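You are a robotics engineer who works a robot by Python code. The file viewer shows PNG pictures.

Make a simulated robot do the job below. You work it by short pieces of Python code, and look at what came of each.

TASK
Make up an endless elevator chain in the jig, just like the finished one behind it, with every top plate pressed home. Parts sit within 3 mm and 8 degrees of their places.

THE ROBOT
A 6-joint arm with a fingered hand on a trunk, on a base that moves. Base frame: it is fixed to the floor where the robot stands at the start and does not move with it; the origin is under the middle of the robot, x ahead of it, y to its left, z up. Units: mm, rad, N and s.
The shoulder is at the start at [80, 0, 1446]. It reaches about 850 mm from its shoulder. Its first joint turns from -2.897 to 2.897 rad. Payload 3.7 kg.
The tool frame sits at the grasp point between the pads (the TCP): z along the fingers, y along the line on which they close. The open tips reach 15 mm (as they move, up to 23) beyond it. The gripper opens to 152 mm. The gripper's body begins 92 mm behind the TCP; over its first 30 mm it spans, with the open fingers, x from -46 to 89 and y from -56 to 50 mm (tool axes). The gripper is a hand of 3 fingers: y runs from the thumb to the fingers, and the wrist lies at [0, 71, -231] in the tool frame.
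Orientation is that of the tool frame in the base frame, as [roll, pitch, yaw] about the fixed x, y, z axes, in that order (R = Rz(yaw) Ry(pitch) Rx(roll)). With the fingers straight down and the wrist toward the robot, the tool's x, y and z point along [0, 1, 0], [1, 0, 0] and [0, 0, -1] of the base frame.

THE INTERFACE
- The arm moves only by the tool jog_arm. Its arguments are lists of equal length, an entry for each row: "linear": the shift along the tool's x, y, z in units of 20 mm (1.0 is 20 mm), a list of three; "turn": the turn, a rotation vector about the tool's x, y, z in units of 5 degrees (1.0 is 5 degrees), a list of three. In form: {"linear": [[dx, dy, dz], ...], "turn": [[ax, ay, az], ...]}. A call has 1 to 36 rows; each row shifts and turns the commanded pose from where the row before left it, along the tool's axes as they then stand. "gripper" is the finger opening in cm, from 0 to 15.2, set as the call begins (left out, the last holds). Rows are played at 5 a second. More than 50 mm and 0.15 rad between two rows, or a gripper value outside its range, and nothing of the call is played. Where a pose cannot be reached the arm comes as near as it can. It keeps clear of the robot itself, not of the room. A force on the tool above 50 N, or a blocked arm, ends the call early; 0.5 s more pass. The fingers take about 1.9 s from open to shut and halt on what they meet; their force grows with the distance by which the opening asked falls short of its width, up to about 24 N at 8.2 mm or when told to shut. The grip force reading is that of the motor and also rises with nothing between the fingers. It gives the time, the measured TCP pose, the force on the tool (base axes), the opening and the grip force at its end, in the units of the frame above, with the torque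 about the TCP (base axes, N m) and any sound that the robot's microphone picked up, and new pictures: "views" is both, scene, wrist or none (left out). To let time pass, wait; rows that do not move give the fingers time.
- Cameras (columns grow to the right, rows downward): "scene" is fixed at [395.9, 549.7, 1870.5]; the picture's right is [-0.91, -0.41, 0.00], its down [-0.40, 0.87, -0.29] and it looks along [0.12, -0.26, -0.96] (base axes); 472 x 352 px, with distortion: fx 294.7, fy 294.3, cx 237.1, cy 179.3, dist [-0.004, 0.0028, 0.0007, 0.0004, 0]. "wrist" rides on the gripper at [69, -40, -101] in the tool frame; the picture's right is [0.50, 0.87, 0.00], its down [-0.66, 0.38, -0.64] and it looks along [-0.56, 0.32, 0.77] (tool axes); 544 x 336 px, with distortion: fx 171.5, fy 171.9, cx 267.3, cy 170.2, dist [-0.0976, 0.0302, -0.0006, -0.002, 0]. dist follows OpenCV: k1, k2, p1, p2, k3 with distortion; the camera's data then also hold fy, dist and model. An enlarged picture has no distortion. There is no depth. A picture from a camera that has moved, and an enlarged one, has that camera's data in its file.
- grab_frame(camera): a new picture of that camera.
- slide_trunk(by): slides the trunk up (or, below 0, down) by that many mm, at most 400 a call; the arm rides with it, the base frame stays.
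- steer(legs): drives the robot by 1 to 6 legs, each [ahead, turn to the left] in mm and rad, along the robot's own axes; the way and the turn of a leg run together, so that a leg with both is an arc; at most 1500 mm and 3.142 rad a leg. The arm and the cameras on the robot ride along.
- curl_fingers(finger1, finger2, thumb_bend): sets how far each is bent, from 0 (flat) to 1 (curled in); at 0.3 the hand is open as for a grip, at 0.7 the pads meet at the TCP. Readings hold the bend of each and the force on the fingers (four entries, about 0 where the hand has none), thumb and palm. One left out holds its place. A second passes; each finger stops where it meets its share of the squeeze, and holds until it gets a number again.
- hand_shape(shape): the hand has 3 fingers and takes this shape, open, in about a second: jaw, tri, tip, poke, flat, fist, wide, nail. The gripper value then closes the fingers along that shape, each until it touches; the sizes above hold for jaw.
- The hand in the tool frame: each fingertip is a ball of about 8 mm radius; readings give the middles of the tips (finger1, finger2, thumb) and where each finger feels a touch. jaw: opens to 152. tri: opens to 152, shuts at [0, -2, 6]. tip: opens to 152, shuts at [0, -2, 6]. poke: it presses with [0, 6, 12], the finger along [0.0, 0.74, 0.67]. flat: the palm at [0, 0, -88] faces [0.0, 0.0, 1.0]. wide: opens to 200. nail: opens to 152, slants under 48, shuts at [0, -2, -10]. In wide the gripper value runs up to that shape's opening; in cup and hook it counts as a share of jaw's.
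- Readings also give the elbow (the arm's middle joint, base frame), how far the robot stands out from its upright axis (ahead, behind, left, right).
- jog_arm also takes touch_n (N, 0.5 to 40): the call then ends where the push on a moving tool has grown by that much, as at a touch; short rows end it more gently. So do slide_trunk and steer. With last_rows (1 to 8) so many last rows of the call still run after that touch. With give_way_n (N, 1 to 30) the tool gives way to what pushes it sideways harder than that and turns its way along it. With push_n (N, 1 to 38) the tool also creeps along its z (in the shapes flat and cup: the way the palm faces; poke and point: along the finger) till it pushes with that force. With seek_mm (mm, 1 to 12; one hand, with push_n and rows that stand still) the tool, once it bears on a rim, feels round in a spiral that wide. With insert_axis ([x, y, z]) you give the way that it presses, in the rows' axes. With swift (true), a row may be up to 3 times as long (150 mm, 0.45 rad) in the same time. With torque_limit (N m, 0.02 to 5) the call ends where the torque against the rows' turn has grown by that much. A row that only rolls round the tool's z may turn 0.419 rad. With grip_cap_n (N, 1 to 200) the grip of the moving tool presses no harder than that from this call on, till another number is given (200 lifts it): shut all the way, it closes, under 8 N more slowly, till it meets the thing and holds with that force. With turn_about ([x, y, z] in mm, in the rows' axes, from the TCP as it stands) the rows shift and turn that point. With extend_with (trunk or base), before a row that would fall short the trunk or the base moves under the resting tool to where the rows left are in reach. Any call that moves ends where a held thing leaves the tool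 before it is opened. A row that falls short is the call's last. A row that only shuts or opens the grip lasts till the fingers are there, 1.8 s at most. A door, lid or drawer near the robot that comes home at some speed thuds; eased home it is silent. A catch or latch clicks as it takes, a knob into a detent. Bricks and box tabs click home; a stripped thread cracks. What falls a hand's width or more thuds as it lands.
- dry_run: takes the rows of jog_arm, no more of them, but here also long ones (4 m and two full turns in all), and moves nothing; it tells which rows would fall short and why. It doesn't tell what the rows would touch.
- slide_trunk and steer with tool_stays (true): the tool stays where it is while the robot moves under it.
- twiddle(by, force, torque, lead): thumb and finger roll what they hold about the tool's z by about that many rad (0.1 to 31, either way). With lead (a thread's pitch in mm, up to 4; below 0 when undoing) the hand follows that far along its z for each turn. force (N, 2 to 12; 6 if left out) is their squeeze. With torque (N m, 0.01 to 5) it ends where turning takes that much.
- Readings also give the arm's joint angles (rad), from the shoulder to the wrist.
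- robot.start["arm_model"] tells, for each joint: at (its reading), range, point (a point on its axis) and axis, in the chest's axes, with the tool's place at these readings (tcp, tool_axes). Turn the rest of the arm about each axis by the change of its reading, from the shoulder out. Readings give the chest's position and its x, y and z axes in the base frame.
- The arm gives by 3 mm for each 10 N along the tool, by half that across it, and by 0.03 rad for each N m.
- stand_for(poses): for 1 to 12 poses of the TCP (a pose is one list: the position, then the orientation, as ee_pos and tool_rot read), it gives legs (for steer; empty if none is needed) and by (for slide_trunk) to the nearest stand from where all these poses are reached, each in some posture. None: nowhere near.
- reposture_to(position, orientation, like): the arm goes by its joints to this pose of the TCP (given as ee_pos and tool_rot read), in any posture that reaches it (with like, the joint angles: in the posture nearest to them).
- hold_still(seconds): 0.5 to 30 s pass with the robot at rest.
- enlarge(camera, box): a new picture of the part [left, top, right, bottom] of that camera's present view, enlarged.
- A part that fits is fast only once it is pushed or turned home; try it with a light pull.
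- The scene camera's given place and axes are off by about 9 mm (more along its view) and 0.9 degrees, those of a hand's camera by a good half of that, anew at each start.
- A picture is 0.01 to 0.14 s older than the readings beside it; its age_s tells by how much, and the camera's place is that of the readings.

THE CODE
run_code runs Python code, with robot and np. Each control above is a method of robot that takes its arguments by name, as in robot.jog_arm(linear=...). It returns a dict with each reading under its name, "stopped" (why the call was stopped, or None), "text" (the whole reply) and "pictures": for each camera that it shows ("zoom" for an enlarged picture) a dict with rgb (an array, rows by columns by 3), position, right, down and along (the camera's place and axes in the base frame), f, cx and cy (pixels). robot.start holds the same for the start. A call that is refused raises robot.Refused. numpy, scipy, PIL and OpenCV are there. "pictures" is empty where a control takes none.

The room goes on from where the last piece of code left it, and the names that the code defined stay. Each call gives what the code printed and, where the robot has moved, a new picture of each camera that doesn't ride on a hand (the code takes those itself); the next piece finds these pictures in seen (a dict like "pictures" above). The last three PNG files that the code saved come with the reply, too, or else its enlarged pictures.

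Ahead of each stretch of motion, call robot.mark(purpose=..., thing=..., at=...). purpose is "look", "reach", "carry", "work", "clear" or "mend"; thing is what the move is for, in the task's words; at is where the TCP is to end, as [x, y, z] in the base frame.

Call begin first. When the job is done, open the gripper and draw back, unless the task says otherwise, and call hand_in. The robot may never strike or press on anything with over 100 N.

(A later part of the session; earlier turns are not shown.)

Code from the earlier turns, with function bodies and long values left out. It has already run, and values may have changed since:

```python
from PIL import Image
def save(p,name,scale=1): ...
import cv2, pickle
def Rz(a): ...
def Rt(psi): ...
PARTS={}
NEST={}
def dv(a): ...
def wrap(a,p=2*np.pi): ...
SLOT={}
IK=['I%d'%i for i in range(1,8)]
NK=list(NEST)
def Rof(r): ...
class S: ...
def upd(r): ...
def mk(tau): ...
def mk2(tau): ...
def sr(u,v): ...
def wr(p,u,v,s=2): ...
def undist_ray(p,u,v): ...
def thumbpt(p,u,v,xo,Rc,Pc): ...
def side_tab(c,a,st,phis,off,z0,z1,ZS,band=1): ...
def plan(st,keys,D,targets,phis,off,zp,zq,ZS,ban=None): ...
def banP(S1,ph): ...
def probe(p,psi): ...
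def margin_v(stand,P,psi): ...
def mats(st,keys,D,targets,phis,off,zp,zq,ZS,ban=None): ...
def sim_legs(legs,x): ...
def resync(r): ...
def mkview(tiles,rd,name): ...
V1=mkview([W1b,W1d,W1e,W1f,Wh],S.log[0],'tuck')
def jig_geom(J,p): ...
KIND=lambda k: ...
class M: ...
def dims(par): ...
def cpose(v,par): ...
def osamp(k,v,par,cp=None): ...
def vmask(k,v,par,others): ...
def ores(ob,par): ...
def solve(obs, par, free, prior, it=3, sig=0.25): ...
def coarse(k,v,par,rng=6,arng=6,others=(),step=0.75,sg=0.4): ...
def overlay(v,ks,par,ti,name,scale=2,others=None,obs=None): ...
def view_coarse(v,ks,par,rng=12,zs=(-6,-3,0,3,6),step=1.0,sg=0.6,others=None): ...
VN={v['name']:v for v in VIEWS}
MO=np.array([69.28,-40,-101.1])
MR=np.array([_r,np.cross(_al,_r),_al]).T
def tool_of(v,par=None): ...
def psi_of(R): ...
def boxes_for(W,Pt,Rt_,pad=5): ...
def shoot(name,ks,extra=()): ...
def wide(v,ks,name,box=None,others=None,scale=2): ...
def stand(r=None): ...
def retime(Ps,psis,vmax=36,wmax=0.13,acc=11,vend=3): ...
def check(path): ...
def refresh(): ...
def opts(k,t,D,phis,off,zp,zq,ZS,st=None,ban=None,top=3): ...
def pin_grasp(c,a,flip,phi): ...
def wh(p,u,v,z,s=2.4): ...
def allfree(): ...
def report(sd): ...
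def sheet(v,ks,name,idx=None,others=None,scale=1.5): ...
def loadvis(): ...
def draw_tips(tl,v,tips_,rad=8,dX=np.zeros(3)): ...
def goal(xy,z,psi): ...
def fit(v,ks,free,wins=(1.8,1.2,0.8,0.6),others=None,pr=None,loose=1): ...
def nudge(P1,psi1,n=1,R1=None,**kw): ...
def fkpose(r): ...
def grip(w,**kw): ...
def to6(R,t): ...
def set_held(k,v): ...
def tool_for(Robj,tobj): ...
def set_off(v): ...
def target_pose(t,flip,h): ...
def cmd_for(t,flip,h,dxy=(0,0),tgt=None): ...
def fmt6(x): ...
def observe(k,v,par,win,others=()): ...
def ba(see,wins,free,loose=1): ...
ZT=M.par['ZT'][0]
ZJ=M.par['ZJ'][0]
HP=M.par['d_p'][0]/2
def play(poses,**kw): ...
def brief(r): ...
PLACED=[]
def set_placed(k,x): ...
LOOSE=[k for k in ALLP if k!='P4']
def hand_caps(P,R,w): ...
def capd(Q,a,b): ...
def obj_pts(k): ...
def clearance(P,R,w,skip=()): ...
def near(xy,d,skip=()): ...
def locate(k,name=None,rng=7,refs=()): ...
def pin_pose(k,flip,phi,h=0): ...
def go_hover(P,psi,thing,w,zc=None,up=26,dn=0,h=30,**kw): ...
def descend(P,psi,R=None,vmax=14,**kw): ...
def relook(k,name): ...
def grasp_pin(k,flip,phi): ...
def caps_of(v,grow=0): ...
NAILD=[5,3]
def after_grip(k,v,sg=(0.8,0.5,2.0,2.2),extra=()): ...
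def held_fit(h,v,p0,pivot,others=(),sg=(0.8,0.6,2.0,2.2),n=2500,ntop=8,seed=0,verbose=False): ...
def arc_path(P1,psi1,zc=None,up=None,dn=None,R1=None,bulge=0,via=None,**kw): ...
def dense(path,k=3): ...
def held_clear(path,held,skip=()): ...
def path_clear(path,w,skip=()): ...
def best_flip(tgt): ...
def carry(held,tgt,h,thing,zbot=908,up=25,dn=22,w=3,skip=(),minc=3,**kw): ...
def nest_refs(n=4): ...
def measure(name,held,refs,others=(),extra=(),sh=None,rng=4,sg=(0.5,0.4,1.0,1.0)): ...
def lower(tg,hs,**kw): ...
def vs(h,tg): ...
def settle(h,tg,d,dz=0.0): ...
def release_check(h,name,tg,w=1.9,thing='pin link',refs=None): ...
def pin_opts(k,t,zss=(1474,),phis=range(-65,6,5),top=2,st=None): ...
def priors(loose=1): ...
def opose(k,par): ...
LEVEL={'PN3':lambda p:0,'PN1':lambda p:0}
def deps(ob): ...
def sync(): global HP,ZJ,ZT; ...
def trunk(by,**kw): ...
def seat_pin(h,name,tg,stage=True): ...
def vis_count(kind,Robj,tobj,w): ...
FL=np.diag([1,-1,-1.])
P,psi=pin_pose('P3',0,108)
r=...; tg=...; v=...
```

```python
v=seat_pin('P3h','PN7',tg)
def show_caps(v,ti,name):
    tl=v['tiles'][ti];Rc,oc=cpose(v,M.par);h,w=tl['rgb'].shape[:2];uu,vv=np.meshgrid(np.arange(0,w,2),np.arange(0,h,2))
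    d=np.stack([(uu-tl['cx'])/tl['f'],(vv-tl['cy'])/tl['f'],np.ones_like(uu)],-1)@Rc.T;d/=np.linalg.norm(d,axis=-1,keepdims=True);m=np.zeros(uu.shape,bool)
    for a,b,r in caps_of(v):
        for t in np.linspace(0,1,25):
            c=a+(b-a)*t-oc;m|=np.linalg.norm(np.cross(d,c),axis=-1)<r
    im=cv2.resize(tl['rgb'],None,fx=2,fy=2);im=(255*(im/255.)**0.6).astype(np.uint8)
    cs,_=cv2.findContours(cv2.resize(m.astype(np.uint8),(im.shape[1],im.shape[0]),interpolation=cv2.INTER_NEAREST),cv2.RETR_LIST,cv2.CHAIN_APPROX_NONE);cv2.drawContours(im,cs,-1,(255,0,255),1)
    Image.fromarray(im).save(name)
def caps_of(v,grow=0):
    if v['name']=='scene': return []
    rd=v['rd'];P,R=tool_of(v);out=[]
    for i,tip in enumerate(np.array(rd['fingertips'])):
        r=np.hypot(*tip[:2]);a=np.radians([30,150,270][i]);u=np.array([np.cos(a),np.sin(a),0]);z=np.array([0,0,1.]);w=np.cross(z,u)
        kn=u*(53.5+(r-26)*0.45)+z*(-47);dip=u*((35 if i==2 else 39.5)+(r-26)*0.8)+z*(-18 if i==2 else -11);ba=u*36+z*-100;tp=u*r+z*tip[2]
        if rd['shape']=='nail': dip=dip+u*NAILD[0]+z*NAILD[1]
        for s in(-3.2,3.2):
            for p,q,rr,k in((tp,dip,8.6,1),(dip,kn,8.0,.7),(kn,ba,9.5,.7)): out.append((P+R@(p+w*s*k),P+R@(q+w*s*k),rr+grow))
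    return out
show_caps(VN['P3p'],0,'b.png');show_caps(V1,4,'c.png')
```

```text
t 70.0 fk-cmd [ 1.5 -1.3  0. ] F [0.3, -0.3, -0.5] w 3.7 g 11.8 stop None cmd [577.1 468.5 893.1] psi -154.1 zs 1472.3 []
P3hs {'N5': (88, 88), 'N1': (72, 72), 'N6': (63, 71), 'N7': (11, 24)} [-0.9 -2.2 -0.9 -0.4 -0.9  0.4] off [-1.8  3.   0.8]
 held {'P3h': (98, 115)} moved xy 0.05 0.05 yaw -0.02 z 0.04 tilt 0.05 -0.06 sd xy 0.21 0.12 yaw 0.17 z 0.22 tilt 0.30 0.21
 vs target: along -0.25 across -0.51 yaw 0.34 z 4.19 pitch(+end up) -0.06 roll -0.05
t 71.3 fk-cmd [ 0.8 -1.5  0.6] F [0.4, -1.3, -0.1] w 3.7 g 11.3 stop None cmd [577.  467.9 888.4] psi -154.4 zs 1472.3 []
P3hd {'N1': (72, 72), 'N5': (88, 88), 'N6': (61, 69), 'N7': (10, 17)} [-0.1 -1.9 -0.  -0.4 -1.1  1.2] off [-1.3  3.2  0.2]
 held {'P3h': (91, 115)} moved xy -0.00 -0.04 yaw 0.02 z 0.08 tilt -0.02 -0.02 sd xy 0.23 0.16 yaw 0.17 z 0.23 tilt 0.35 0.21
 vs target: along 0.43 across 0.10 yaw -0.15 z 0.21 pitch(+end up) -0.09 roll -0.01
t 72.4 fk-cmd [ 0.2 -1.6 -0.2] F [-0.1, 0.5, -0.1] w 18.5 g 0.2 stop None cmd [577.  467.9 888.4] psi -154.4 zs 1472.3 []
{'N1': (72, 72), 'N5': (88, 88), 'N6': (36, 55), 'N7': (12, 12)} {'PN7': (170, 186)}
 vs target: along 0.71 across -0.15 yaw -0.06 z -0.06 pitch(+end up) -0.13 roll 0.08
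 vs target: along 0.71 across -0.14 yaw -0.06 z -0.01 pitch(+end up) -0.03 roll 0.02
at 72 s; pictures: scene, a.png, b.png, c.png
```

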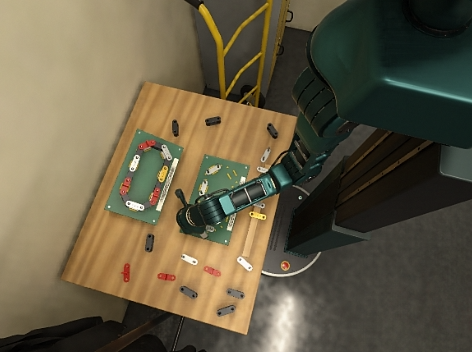

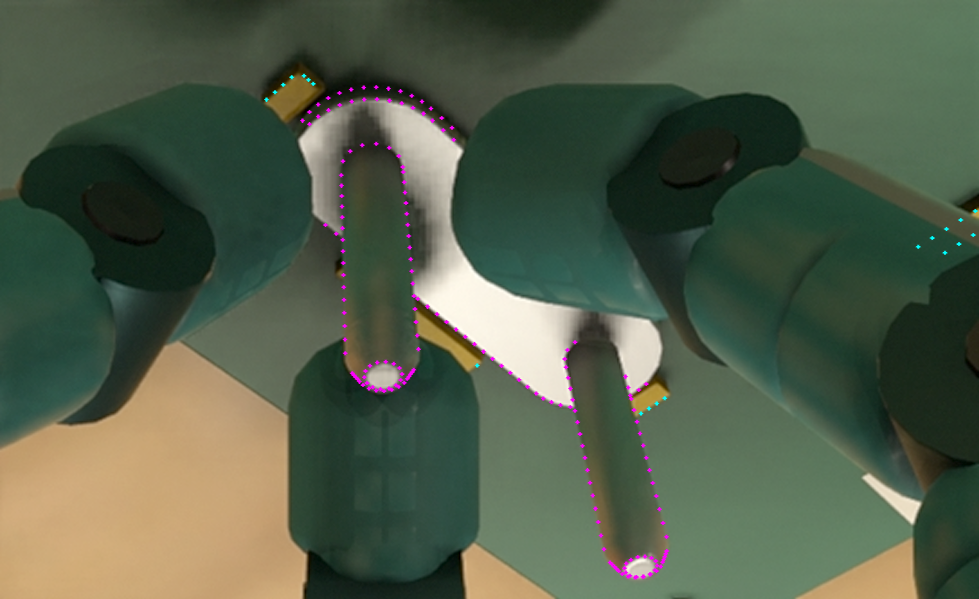

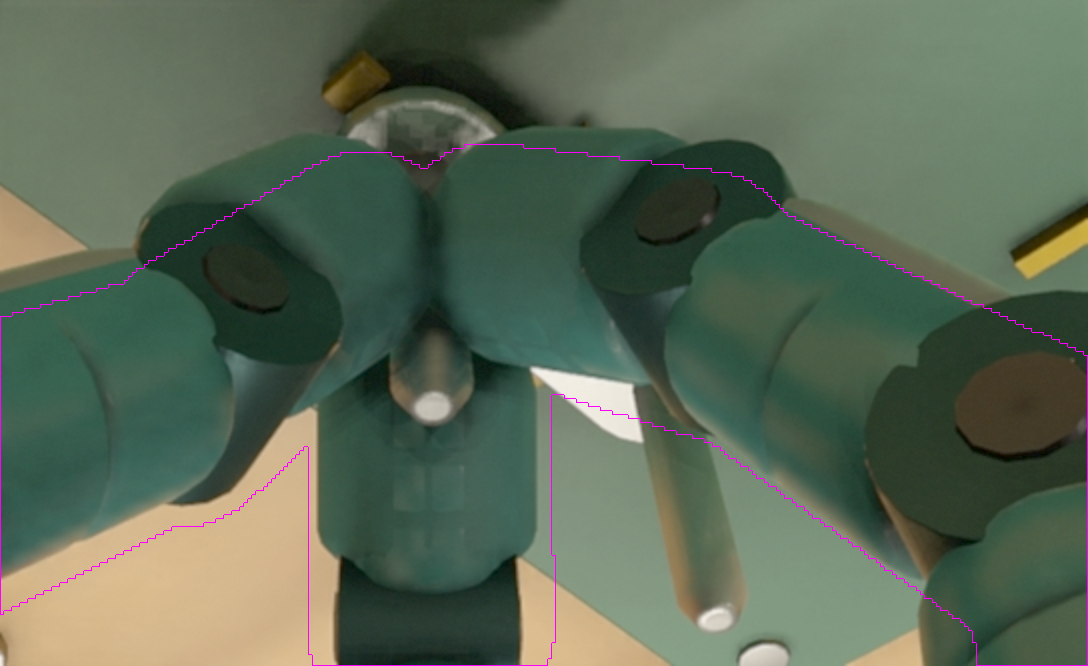

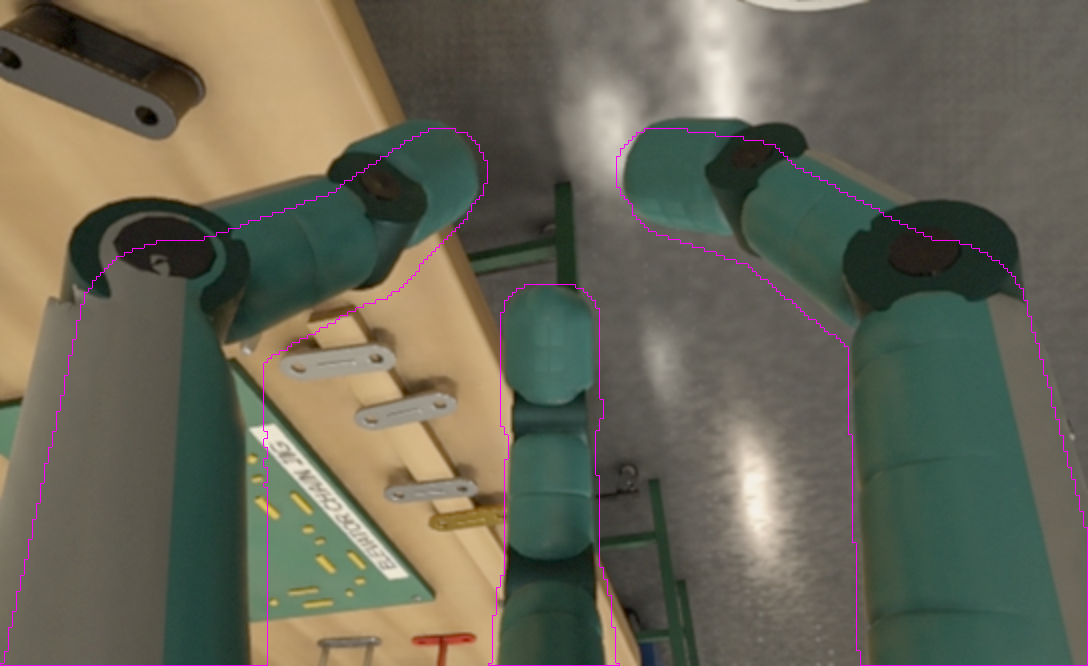

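```python
def caps_of(v,grow=0):
    if v['name']=='scene': return []
    rd=v['rd'];P,R=tool_of(v);out=[]
    for i,tip in enumerate(np.array(rd['fingertips'])):
        r=np.hypot(*tip[:2]);a=np.radians([30,150,270][i]);u=np.array([np.cos(a),np.sin(a),0]);z=np.array([0,0,1.]);w=np.cross(z,u)
        kn=u*(56+(r-26)*0.45)+z*(-42);dip=u*((37 if i==2 else 41)+(r-26)*0.8)+z*(-13 if i==2 else -8);ba=u*38+z*-100;tp=u*(r+0.5)+z*(tip[2]+1.5)
        for s in(-3.0,3.0):
            for p,q,rr,k in((tp,dip,8.6,1),(dip,kn,8.0,.7),(kn,ba,9.5,.7)): out.append((P+R@(p+w*s*k),P+R@(q+w*s*k),rr+grow))
    return out
def hand_caps(P,R,w):
    out=[];ws=np.broadcast_to(w,3)
    for i,a in enumerate(np.radians([30,150,270])):
        r=ws[i]/2+8;u=np.array([np.cos(a),np.sin(a),0]);z=np.array([0,0,1.])
        tip=u*r+z*6;kn=u*(56+(r-26)*0.45)+z*(-42);dip=u*((37 if i==2 else 41)+(r-26)*0.8)+z*(-14 if i==2 else -9);ba=u*38+z*-100
        for p,q,rr in((tip,dip,9.0),(dip,kn,9.5),(kn,ba,11.5)): out.append((P+R@p,P+R@q,rr))
    out.append((P+R@[0,0,-125.],P+R@[0,5,-140.],52));out.append((P+R@[72,-41,-104.],P+R@[80,-46,-116.],17));out.append((P+R@[0,20,-170.],P+R@[0,71,-231.],50))
    return out
rd_=np.radians
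GI={'b2':(-30,17.6*dv(rd_(-30))),'bt':(90,17.6*dv(rd_(90))),'b1':(210,17.6*dv(rd_(210))),'at':(0,5.5*dv(rd_(-90))),'a1':(-60,5.5*dv(rd_(30))),'a2':(60,5.5*dv(rd_(150)))}
def gpose(c,a,flip,g):
    ph,ct=g;psi=a+np.pi*flip-np.pi/2+rd_(ph);return c-(Rt(psi)@np.r_[ct,0])[:2],psi
def gmargin(st,c,a,g,zr,zss,band=1):
    best=(-1,0,0,0)
    for f in(0,1):
        xy,psi=gpose(c,a,f,g)
        for zs in zss:
            m,pr=margin_v(st[:3]+(zs,),np.array([np.r_[xy,z] for z in zr]),np.array([psi]*len(zr)));m=np.where(pr*band>0,m,-1).min()
            if m>best[0]+0.03 or (best[0]<0.15 and m>best[0]): best=(round(float(m),2),f,zs,psi)
    return best
def gtable(st,keys,D,targets,G,zp,zq,zss,thr=0.08,band=1):
    for k in keys:
        s=''
        for t in targets:
            o=[]
            for n,g in G.items():
                a=gmargin(st,*PARTS[k],g,zp,zss,band);b=gmargin(st,*D[t],g,zq,zss,band);m=min(a[0],b[0])
                if m>thr: o.append('%s%.2f'%(n,m))
            if o: s+=' | %s: '%t+' '.join(o)
        print(k,s)
sync();st=stand()
gtable(st,IK,SLOT,['L1','L2','L7'],GI,(882,935),(892,945),(1472,))
print();gtable(st,IK,SLOT,['L1','L2','L7'],GI,(882,935),(892,945),(1472,1440,1410))
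for n,(ph,ct) in GI.items(): print(n,vis_count('I',Rz(rd_(ph))@FL,np.r_[ct,30.3],25))
```

```text
I1  | L1: a10.18 | L2: a10.35 | L7: bt0.23 a10.36
I2  | L1: b20.47 at0.27 a10.18 | L2: b20.28 a10.22 | L7: b20.33 a10.22
I3  | L1: at0.27
I4  | L1: b20.31 at0.27 | L2: b20.28 | L7: b20.31
I5  | L1: b20.23 a10.18 | L2: b20.23 a10.35 | L7: b20.23 bt0.23 a10.52
I6  | L1: a10.18 | L2: a10.24 | L7: bt0.23 a10.24
I7  | L1: b20.22 a10.18 | L2: b20.22 a10.19 | L7: b20.22 bt0.21 a10.19

I1  | L1: a10.18 | L2: a10.35 | L7: bt0.23 a10.36
I2  | L1: b20.47 at0.27 a10.18 | L2: b20.28 a10.22 | L7: b20.33 a10.22
I3  | L1: at0.27
I4  | L1: b20.47 at0.27 a10.18 | L2: b20.28 a10.25 | L7: b20.33 a10.25
I5  | L1: b20.23 a10.18 | L2: b20.23 a10.35 | L7: b20.23 bt0.23 a10.52
I6  | L1: a10.18 | L2: a10.24 | L7: bt0.23 a10.24
I7  | L1: b20.22 a10.18 | L2: b20.22 a10.19 | L7: b20.22 bt0.21 a10.19
b2 {0: 104, 1: 48, 3: 5, 4: 14}
bt {0: 94, 1: 48, 3: 39, 4: 14}
b1 {0: 79, 1: 48, 3: 30, 4: 10}
at {0: 89, 1: 48, 3: 20, 4: 23}
a1 {0: 91, 1: 48, 3: 21, 4: 25}
a2 {0: 59, 1: 37, 3: 26, 4: 5}
at 72 s; pictures: none, as the robot has not moved
```

```python
def link_pose(k,flip,g,zt):
    xy,psi=gpose(M.par[k][:2],M.par[k][2],flip,g);return np.r_[xy,zt],psi
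m=gmargin(st,*PARTS['I4'],GI['at'],(882,935),(1472,));print(m);FLP=m[1]
P,psi=link_pose('I4',FLP,GI['at'],ZT+29);print(P,np.degrees(psi),clearance(P,Rt(psi),58,['I4']))
m2=gmargin(st,*SLOT['L1'],GI['at'],(892,945),(1472,));xy,ps2=gpose(*SLOT['L1'],m2[1],GI['at']);print(m2,clearance(np.r_[xy,ZJ+2.5+29],Rt(ps2),50))
def go_hover(P,psi,thing,w,zc=None,up=26,dn=0,h=30,w0=None,**kw):
    P1,ps=P+S.off+[0,0,h],psi+S.dpsi;zc=max(zc or 0,S.P[2]+up+10,P1[2])
    pa=arc_path(P1,ps,zc=zc,up=up,dn=dn,vend=2,**kw);w0=S.last['grip_width'];out={}
    for i,(p,r_) in enumerate(dense(pa,2)):
        ww=w0+np.clip(w*10-w0,-8*(i+1),8*(i+1))
        for k,x in clearance(p-S.off,r_,ww).items(): out[k]=min(out.get(k,99),x)
    print('clear',{k:x for k,x in out.items() if x<12})
    if not check(pa) or min(list(out.values())+[99])<1.5: return None
    robot.mark(purpose='reach',thing=thing,at=(P+S.off).tolist())
    r=play(pa,gripper=w,views='wrist');brief(r);save(r['pictures']['wrist'],'b.png',2);return r
def rise(h,thing):
    robot.mark(purpose='clear',thing=thing,at=(S.P+[0,0,h]).tolist())
    return play([(S.P+[0,0,h*t],S.R.copy()) for t in(0.15,0.5,1.0)])
```

```text
(0.4, 1, 1472, np.float64(3.5144765388647077))
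[702.1590219  584.74727444 880.13581085] 201.36467287469299 {'board': 13.9}
(0.27, 0, 1472, np.float64(-2.9773223157851545)) {'PN1': 12.5, 'PN2': 10.8}
at 72 s; pictures: none, as the robot has not moved
```

```python
r=go_hover(P,psi,'inner link',5.8,h=26)
if r: v,q=locate('I4');sheet(v,v['oth'],'a.png',scale=1.6)
```

```text
clear {'PN7': 8.5}
rows 11 margin 0.36 end 0.45 every row is in reach
t 75.0 fk-cmd [ 1.1 -2.9 -0.7] F [-0.1, 0.4, 0.5] w 57.8 g 0.0 stop None cmd [701.6 588.2 906.8] psi -158.6 zs 1472.3 []
I4a {'I4': (208, 229)} moved [0.1 1.8] -0.0 view [-0.  -0.   0.8  0.9  1.7  0. ] off [-2.2  2.6  0.9] -0.19
at 75 s; pictures: scene, b.png, a.png
```

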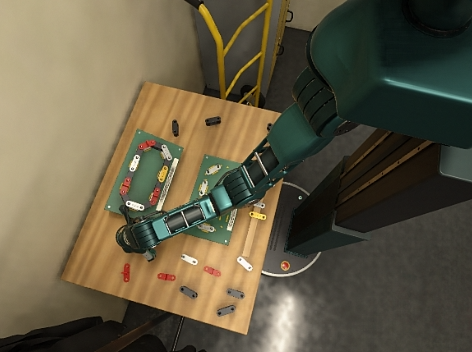

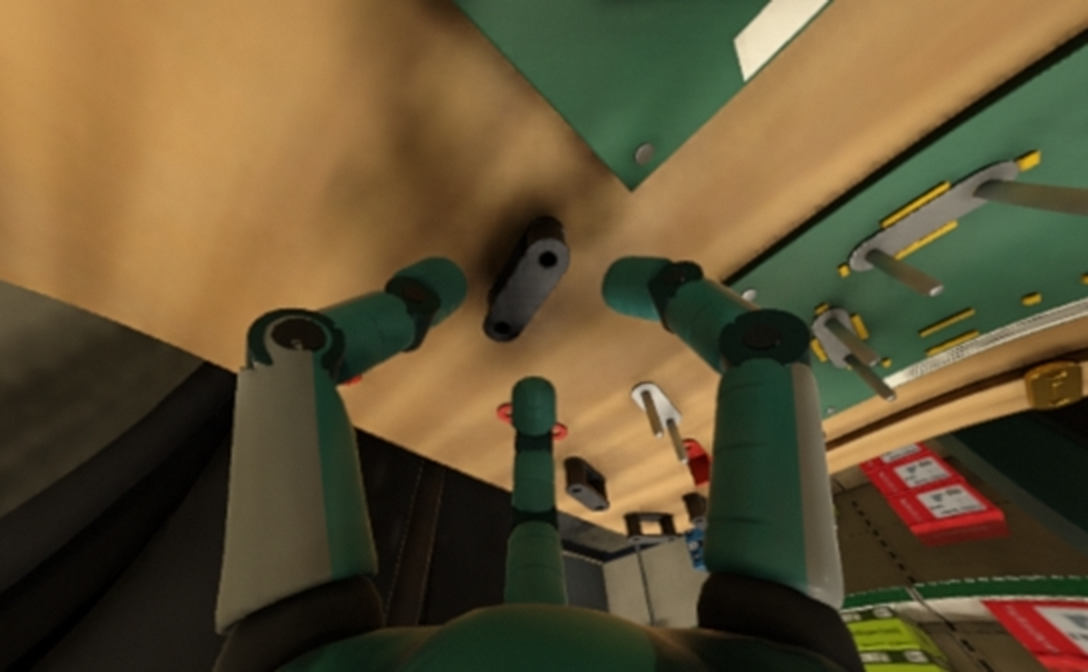

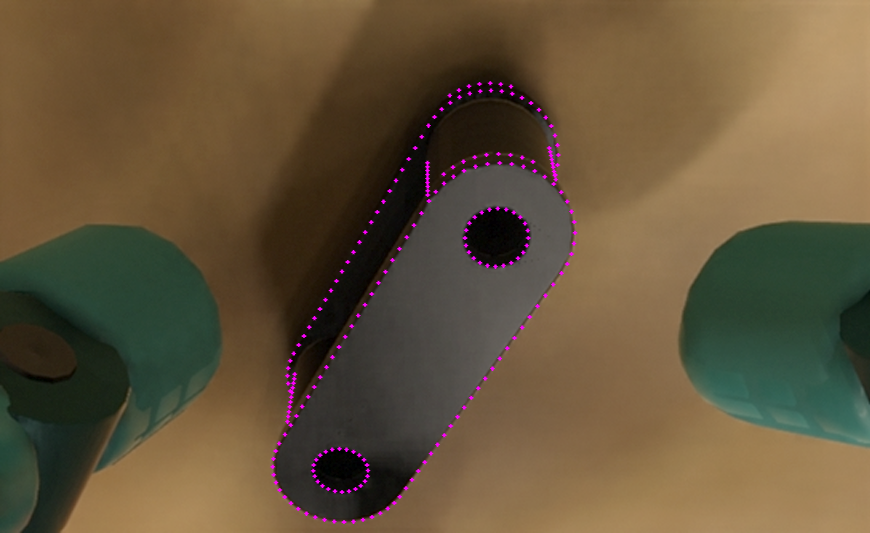

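```python
def grasp(k,P,psi,cap,tol=1.6,w=0,sg=(1.2,0.8,2.0,2.5)):
    r=descend(P,psi);brief(r)
    v,Pt,R,q=relook(k,k+'g');e=P-Pt;print(q,'err',e.round(2),np.degrees(wrap(psi-psi_of(R))).round(2))
    if np.hypot(*e[:2])>3.5: return v
    if np.linalg.norm(e)>tol+0.3:
        r=nudge(P+S.off,psi+S.dpsi);v,Pt,R,q=relook(k,k+'g');print(' nudged, err',(P-Pt).round(2))
    r=grip(w,grip_cap_n=cap);brief(r);print(r['finger forces'],r['fingertips'],r.get('touch'))
    v=after_grip(k,v,sg);print(' in tool',S.ht.round(1));return v
P,psi=link_pose('I4',FLP,GI['at'],ZT+29)
v=grasp('I4',P,psi,10);sheet(v,v['oth'],'a.png',[0],scale=2)
```

```text
t 76.0 fk-cmd [ 1.3 -2.3  0.2] F [0.0, 1.0, -0.1] w 57.8 g 0.0 stop None cmd [700.  589.1 881. ] psi -158.8 zs 1472.3 []
{'I4': (218, 237)} err [-0.22  0.62 -0.48] 0.2
t 77.9 fk-cmd [ 0.5 -3.2 -1.2] F [0.2, 0.5, -0.2] w 26.0 g 4.9 stop None cmd [700.  589.1 881. ] psi -158.8 zs 1472.3 []
[1.7, 2.3, 0.0, 0.1, 3.3, 0.0] [[17.6, 11.1, 5.5], [-17.1, 9.4, 5.6], [-0.1, -21.8, 6.1]] [[17.4, 3.5, 6.7], [-16.3, 2.2, 6.3], [0.1, -14.7, 6.3]]
 gripped {'I4h': (173, 191)} xy 1.16 -0.99 yaw -1.25 z 0.85 tilt -0.19 -0.28 sd xy 0.14 0.15 yaw 0.16 z 0.21 tilt 0.25 0.25
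 in tool [ 0.6 -6.3 28.6]
at 78 s; pictures: scene, a.png
```

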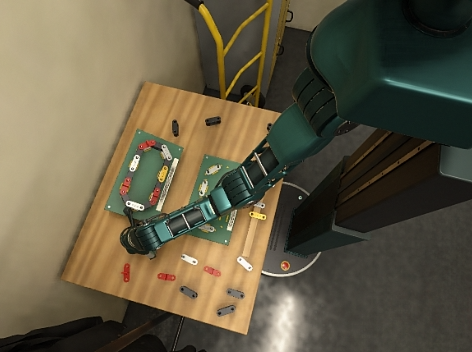

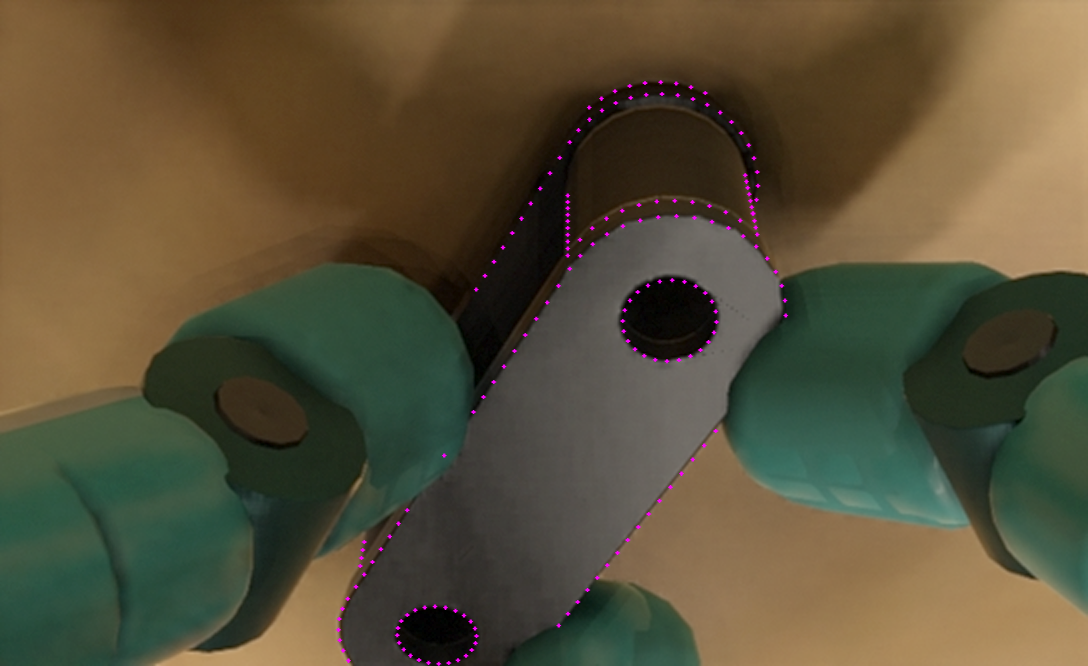

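```python
def pin_xy(n,end):  # end +1: toward the next link of the chain
    k='PN%d'%n;x=M.par[k];a=NEST['N%d'%n][1];u=dv(x[2]);u=u*np.sign(u@dv(a));return x[:2]+end*HP*u
def slot_pose(i,flip=0):
    A=pin_xy(i,1);B=pin_xy(i%7+1,-1);a=np.arctan2(*(B-A)[::-1])
    return Rz(a+np.pi*flip),np.r_[(A+B)/2,ZJ+M.par['d_t'][0]]
def slot_len(i): return np.linalg.norm(pin_xy(i,1)-pin_xy(i%7+1,-1))
def refs_now(cands,n=5):
    Pt=np.array(S.last['ee_pos']);R=Rof(S.last);oc=Pt+R@MO;Rc=R@MR;out=[];v=dict(name='tmp',rd=S.last,R=Rc,o=oc)
    for k in cands:
        W,T,Mk,G=vmask(k,v,M.par,PLACED+([S.held] if S.held else []));d=(W[Mk]-oc)@Rc;ok=(d[:,2]>20)&(np.abs(d[:,0]/d[:,2])<1.5)&(np.abs(d[:,1]/d[:,2])<0.95)
        out.append(((1/d[ok,2]).sum()*(2 if k[0]=='N' else 1),k))
    return [k for s,k in sorted(out,reverse=True)[:n] if s>0.05]
def predict_held(h):
    Pf,Rf=np.array(S.last['ee_pos']),Rof(S.last);M.par[h]=to6(Rf@S.hR,Pf+Rf@S.ht);S.held=h
def measure_slot(h,i,name,sg=(0.5,0.4,1.0,1.0)):
    predict_held(h);pk=['PN%d'%i,'PN%d'%(i%7+1)];refs=refs_now(NK+[k for k in PLACED if k not in pk],3)
    v=measure(name,h,pk+refs,PLACED,sg=sg);n='v_'+v['name'];x0={k:M.par[k].copy() for k in pk}
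    q,sd=fit(v,pk+refs,pk+[n],wins=(0.8,0.6),others=v['oth'],pr={k:(x0[k],[.3,.3,.008,.1,.01,.01]) for k in pk},loose=2)
    print(' pins',{k:(q.get(k),(M.par[k]-x0[k])[:2].round(2).tolist(),round(np.degrees(M.par[k][2]-x0[k][2]),2)) for k in pk},'span %.2f'%slot_len(i))
    Pt,R=set_off(v);M.par[h]=to6(R@S.hR,Pt+R@S.ht);return v
PH=M.par['d_ph'][0]-M.par['d_t'][0]
tg=slot_pose(1);fl=best_flip(tg);tg=slot_pose(1,fl);print(fl,slot_len(1))
r=carry('I4h',tg,PH+5,'inner link',zbot=912,up=30,dn=3,w=26,via=[650,520])
if r:
    print(r['finger forces'],r['fingertips'],r.get('touch'))
    v=measure_slot('I4h',1,'I4p');tg=slot_pose(1,fl);d=vs('I4h',tg);sheet(v,v['oth'],'a.png',range(4),scale=1.4)
```

```text
1 41.62621335593521
held clear {'PN1': 5.0, 'PN2': 5.0} hand clear {}
rows 13 margin 0.27 end 0.27 every row is in reach
t 81.0 fk-cmd [ 1.4 -2.5  0.2] F [-0.1, 0.4, -1.2] w 25.4 g 9.8 stop None cmd [613.2 382.7 930. ] psi -169.9 zs 1472.3 []
[5.2, 5.2, 0.1, 0.1, 10.6, 0.1] [[13.7, 8.2, 3.7], [-14.1, 8.3, 4.0], [-0.1, -21.8, 6.1]] [[14.6, 1.5, 5.5], [-13.8, 1.9, 4.7], [-0.4, -16.9, 6.6]]
I4p {'PN1': (52, 72), 'PN2': (133, 157), 'N2': (70, 70), 'N4': (76, 76), 'N5': (74, 74)} [-0.8  0.2  2.1  1.  -0.6  1.9] off [-1.6  3.3  0.4]
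 held {'I4h': (161, 179)} moved xy -0.02 0.79 yaw 0.16 z 0.17 tilt -0.05 3.35 sd xy 0.11 0.14 yaw 0.16 z 0.19 tilt 0.22 0.23
 pins {'PN1': ((45, 60), [0.05, -0.05], np.float64(-0.06)), 'PN2': ((134, 156), [0.06, -0.21], np.float64(-0.01))} span 41.79
 vs target: along 0.59 across 0.75 yaw 0.08 z 39.62 pitch(+end up) 0.40 roll 3.29
at 81 s; pictures: scene, b.png, a.png
```

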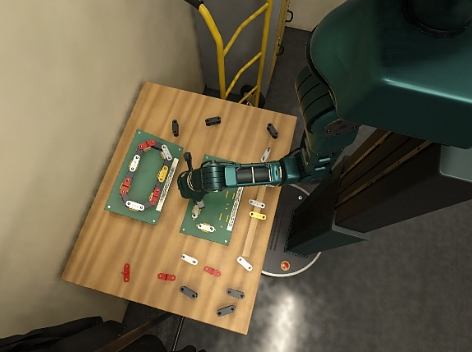

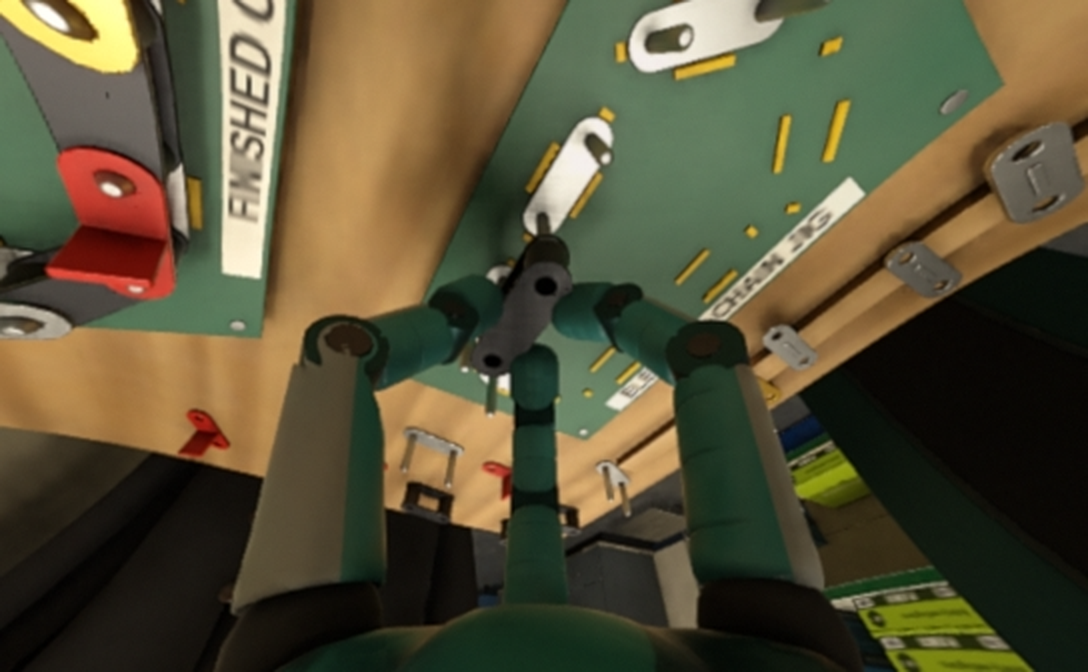

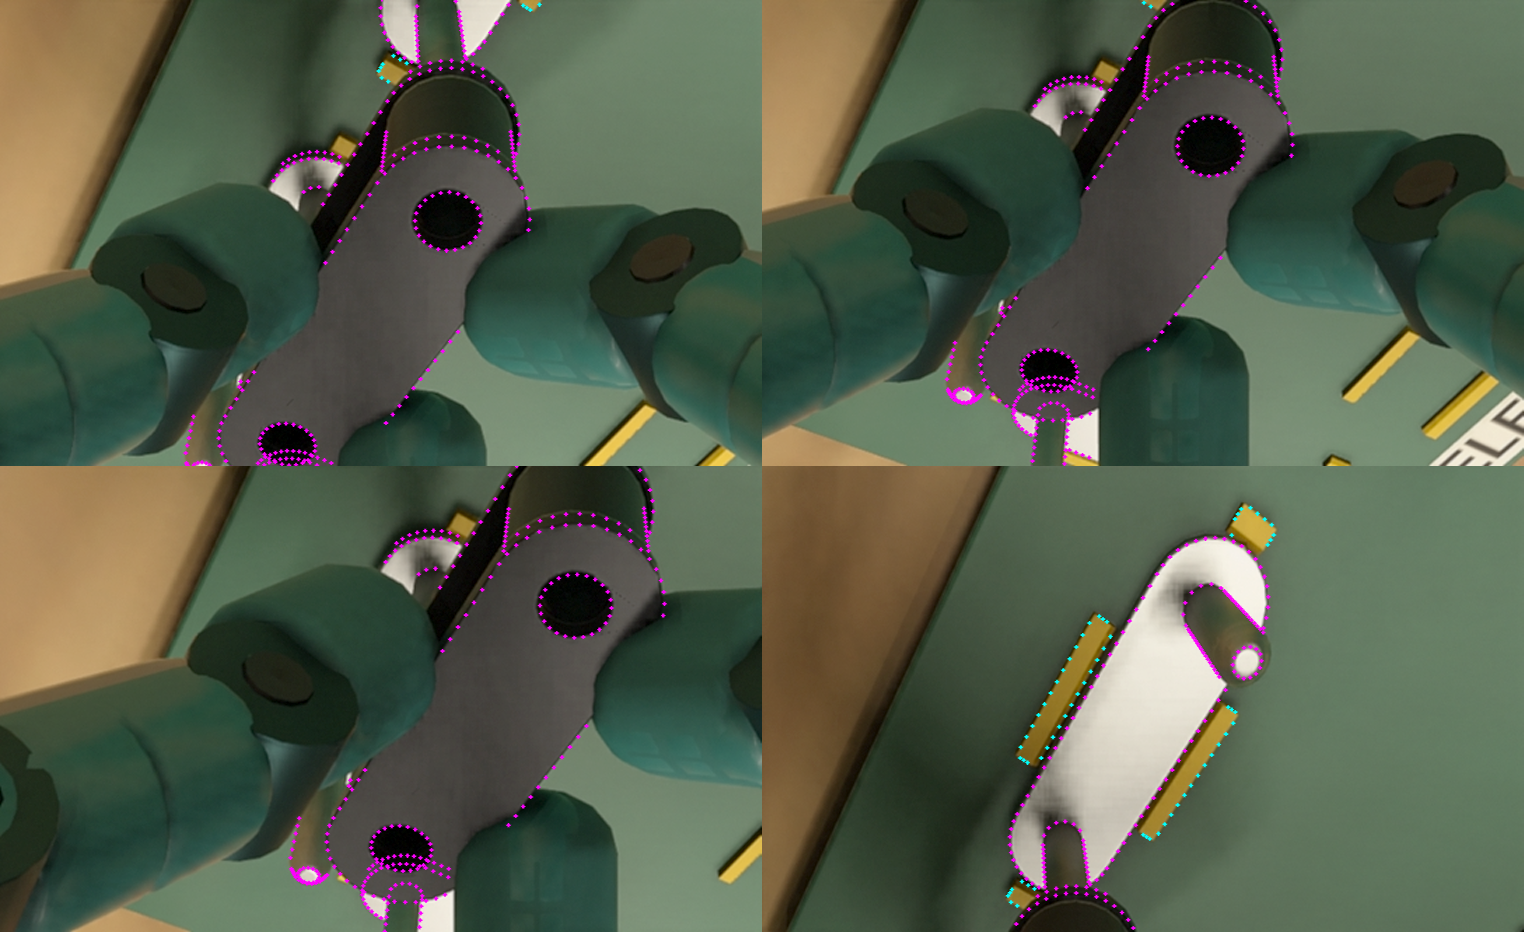

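```python
src=open('vis.py').read()
src=src.replace("(Q[:,:60]-t)@R","(Q[:,:60 if i==me else 74]-t)@R").replace("np.arange(12,60,1.3),np.arange(60,330,4.)","np.arange(12,60,1.3),np.arange(60,330,3.)")
open('vis.py','w').write(src);loadvis()
r=lower(tg,(PH+4,PH+2.5,PH+1.5))
print(r['finger forces'],r['fingertips'])
v=measure_slot('I4h',1,'I4s');tg=slot_pose(1,fl);d=vs('I4h',tg);sheet(v,v['oth'],'a.png',[0],scale=1.8)
```

```text
t 82.1 fk-cmd [ 0.6 -1.6 -0. ] F [0.0, -0.5, -0.5] w 27.2 g 9.8 stop None cmd [612.4 382.2 925.9] psi -170.0 zs 1472.3 []
[5.8, 6.0, 0.0, 0.1, 11.9, 0.0] [[13.7, 8.2, 3.7], [-14.1, 8.3, 4.0], [-0.1, -21.8, 6.1]]
I4s {'PN1': (42, 55), 'PN2': (134, 157), 'N4': (76, 76), 'N2': (63, 64), 'N5': (74, 74)} [ 0.9 -0.1  0.3  0.7 -1.9  1.2] off [-0.8  2.7  0.6]
 held {'I4h': (154, 180)} moved xy -0.12 -0.02 yaw 0.36 z 0.27 tilt -0.26 -0.15 sd xy 0.11 0.16 yaw 0.17 z 0.21 tilt 0.23 0.24
 pins {'PN1': ((43, 55), [0.04, -0.0], np.float64(0.03)), 'PN2': ((131, 149), [0.0, -0.03], np.float64(-0.02))} span 41.80
 vs target: along 0.99 across 0.78 yaw 0.53 z 35.87 pitch(+end up) -0.21 roll -0.27
at 82 s; pictures: scene, a.png
```

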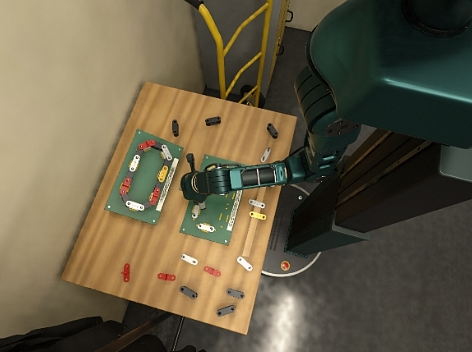

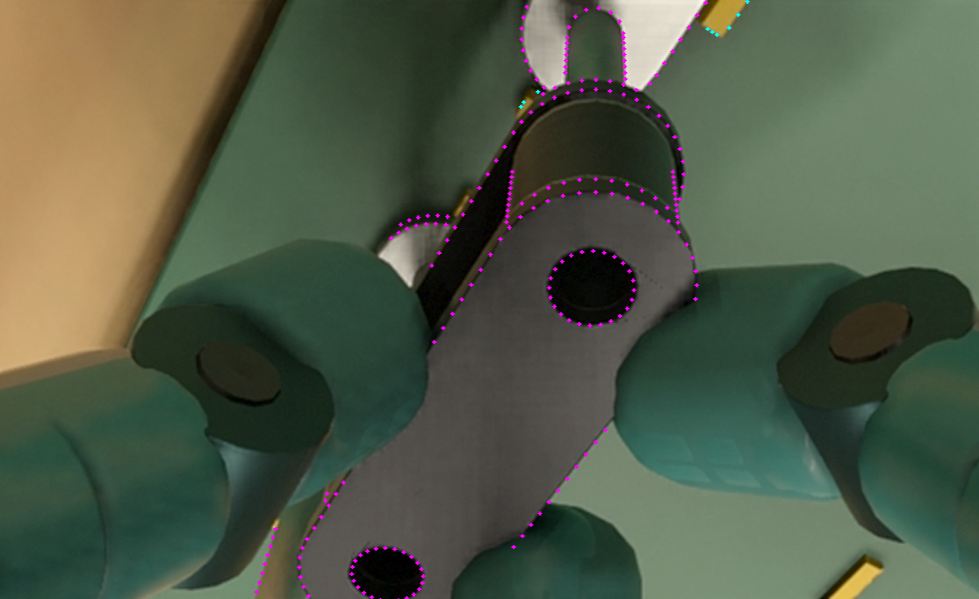

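```python
r=lower(tg,(PH+1.3,PH+0.5,PH-1.0),touch_n=3)
v=measure_slot('I4h',1,'I4t');tg=slot_pose(1,fl);d=vs('I4h',tg)
if np.hypot(*d[:2])<1.0:
    r=lower(tg,(PH-1.5,PH-3,PH-5,PH-8,PH-11),touch_n=3)
    v=measure_slot('I4h',1,'I4u');tg=slot_pose(1,fl);d=vs('I4h',tg)
sheet(v,v['oth'],'a.png',[0,1,2,3],scale=1.4)
```

```text
t 83.2 fk-cmd [ 0.1 -1.9 -0.4] F [-0.4, 0.4, -1.0] w 27.2 g 9.2 stop None cmd [613.5 381.3 923.4] psi -170.5 zs 1472.3 []
I4t {'PN1': (44, 54), 'PN2': (125, 146), 'N4': (76, 76), 'N5': (74, 74), 'N2': (59, 59)} [-1.1 -0.2  0.4  0.8 -2.1 -0. ] off [-0.8  2.5  0.5]
 held {'I4h': (155, 181)} moved xy -0.09 0.11 yaw 0.01 z 0.03 tilt 0.47 0.25 sd xy 0.10 0.16 yaw 0.17 z 0.20 tilt 0.22 0.24
 pins {'PN1': ((44, 55), [-0.02, -0.02], np.float64(0.01)), 'PN2': ((124, 143), [0.02, -0.01], np.float64(-0.02))} span 41.80
 vs target: along 0.56 across 0.28 yaw -0.02 z 33.43 pitch(+end up) 0.70 roll 0.59
t 84.7 fk-cmd [ 0.3 -1.5 -0.2] F [0.0, 0.2, -1.9] w 26.8 g 9.5 stop None cmd [613.5 381.1 913.3] psi -170.4 zs 1472.3 []
I4u {'PN1': (51, 61), 'PN2': (88, 134), 'N4': (76, 76), 'N5': (68, 71), 'N2': (59, 59)} [-0.2 -0.2  1.1  0.8 -1.5 -2.7] off [-0.9  2.3  0.5]
 held {'I4h': (160, 180)} moved xy 0.22 0.03 yaw 0.14 z -0.02 tilt -0.27 -0.22 sd xy 0.11 0.16 yaw 0.16 z 0.21 tilt 0.22 0.23
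 pins {'PN1': ((55, 63), [-0.14, -0.15], np.float64(0.14)), 'PN2': ((106, 125), [0.14, 0.04], np.float64(-0.31))} span 41.67
 vs target: along 0.16 across -0.31 yaw -0.38 z 23.31 pitch(+end up) -0.44 roll -0.35
at 85 s; pictures: scene, a.png
```

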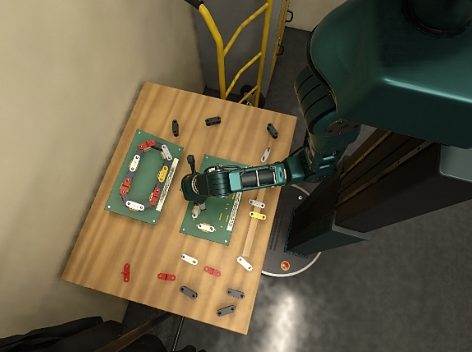

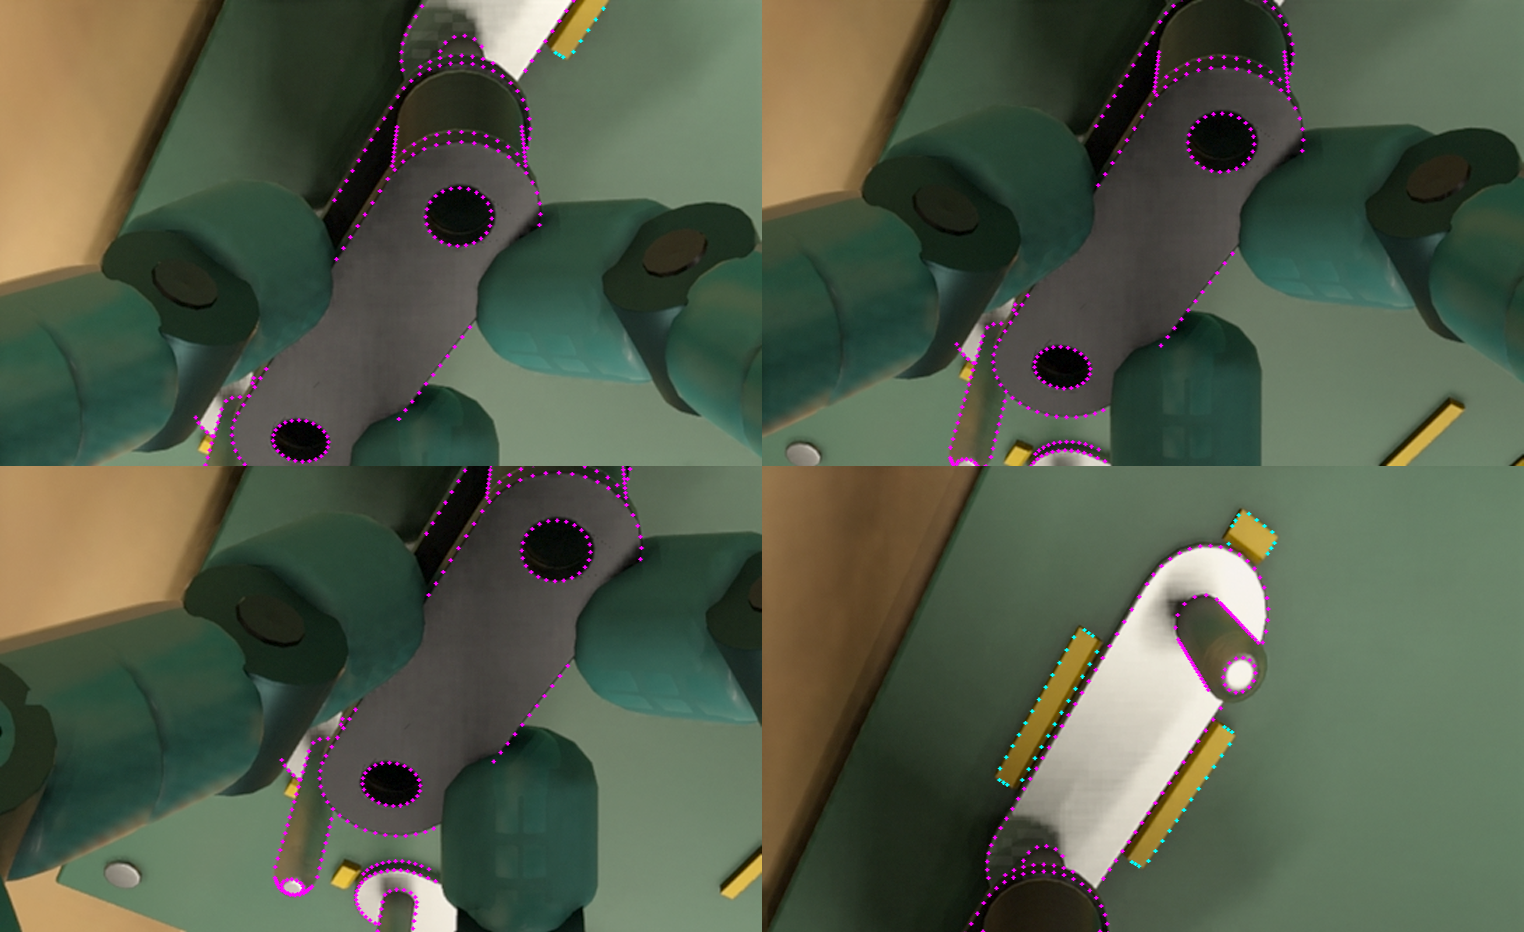

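```python
r=lower(tg,(21,17,12.5,8,4,1.5,0.2),touch_n=4)
v=measure_slot('I4h',1,'I4v');d=vs('I4h',tg)
def release_link(h,name,i,tg,w=5.0):
    robot.mark(purpose='clear',thing='inner link',at=(S.P+[0,0,30]).tolist())
    r=grip(w);brief(r);S.held=None;p0=to6(*tg);LEVEL.pop(name,None);M.par[name]=p0.copy();pk=['PN%d'%i,'PN%d'%(i%7+1)]
    if name not in PLACED: PLACED.append(name)
    refs=refs_now(NK+[k for k in PLACED if k not in pk+[name]],3)
    v=shoot(name+'r',[name]+pk+refs);oth=list(dict.fromkeys([name]+refs+PLACED));n='v_'+v['name']
    d=view_coarse(v,refs+pk,M.par,3,(-2,-1,0,1,2),sg=0.4,others=oth);M.par[n][:3]-=d
    q=fit(v,refs+pk,[n],wins=(1.2,0.8,0.6),loose=2,others=oth)[0];x0={k:M.par[k].copy() for k in pk}
    q,sd=fit(v,pk+refs,pk+[n],wins=(0.8,0.6),others=oth,pr={k:(x0[k],[.4,.4,.01,.1,.01,.01]) for k in pk},loose=2);set_off(v)
    print(' pins',{k:(q.get(k),(M.par[k]-x0[k])[:2].round(2).tolist(),round(np.degrees(M.par[k][2]-x0[k][2]),2)) for k in pk},'span %.2f'%slot_len(i))
    q2,sd=held_fit(name,v,p0,tg[1],[o for o in oth if o!=name],(0.5,0.8,0.7,1.2),n=800);print(q,q2);d=vs(name,tg);v['oth']=oth
    if abs(d[3])<1.0:
        LEVEL[name]=lambda p:p['d_t'][0];M.par[name][3]=p0[3];M.par[name][4:]=0;fit(v,[name],[name],wins=(0.6,0.5),others=oth,pr={name:(M.par[name].copy(),[2,2,.05,.1,.01,.01])})
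    return v,d
if d[3]<2.5:
    v,d=release_link('I4h','IL1',1,tg)
sheet(v,v['oth'],'a.png',[0,1,2,3],scale=1.4)
```

```text
t 86.6 fk-cmd [ 0.5 -1.9 -0.1] F [-0.4, 1.3, 0.3] w 26.9 g 10.1 stop None cmd [613.5 380.6 890.2] psi -170.1 zs 1472.4 []
I4v {'PN1': (100, 135), 'PN2': (105, 148), 'N4': (88, 88), 'N2': (57, 59), 'N6': (82, 84)} [-0.2 -0.2  0.1  1.2 -1.7 -2.2] off [-1.1  2.8  0.5]
 held {'I4h': (117, 155)} moved xy 0.97 -0.85 yaw -0.38 z 0.98 tilt -0.82 -1.72 sd xy 0.14 0.19 yaw 0.18 z 0.28 tilt 0.29 0.26
 pins {'PN1': ((112, 136), [-0.14, -0.08], np.float64(0.4)), 'PN2': ((108, 143), [0.04, 0.03], np.float64(-0.11))} span 41.59
 vs target: along -1.54 across -1.05 yaw -0.22 z 1.24 pitch(+end up) -1.12 roll -1.83
t 87.8 fk-cmd [ 0.5 -2.1 -0.2] F [-0.2, 0.3, 0.6] w 51.2 g 0.0 stop None cmd [613.5 380.6 890.2] psi -170.1 zs 1472.3 []
 pins {'PN1': ((136, 147), [0.25, 0.07], np.float64(-0.03)), 'PN2': ((110, 148), [0.15, 0.05], np.float64(-0.23))} span 41.59
{'PN1': (136, 147), 'PN2': (110, 148), 'N4': (88, 88), 'N2': (55, 59), 'N6': (84, 84)} {'IL1': (157, 202)}
 vs target: along -1.17 across -1.07 yaw 0.41 z 1.38 pitch(+end up) 0.95 roll 0.45
at 88 s; pictures: scene, a.png
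```

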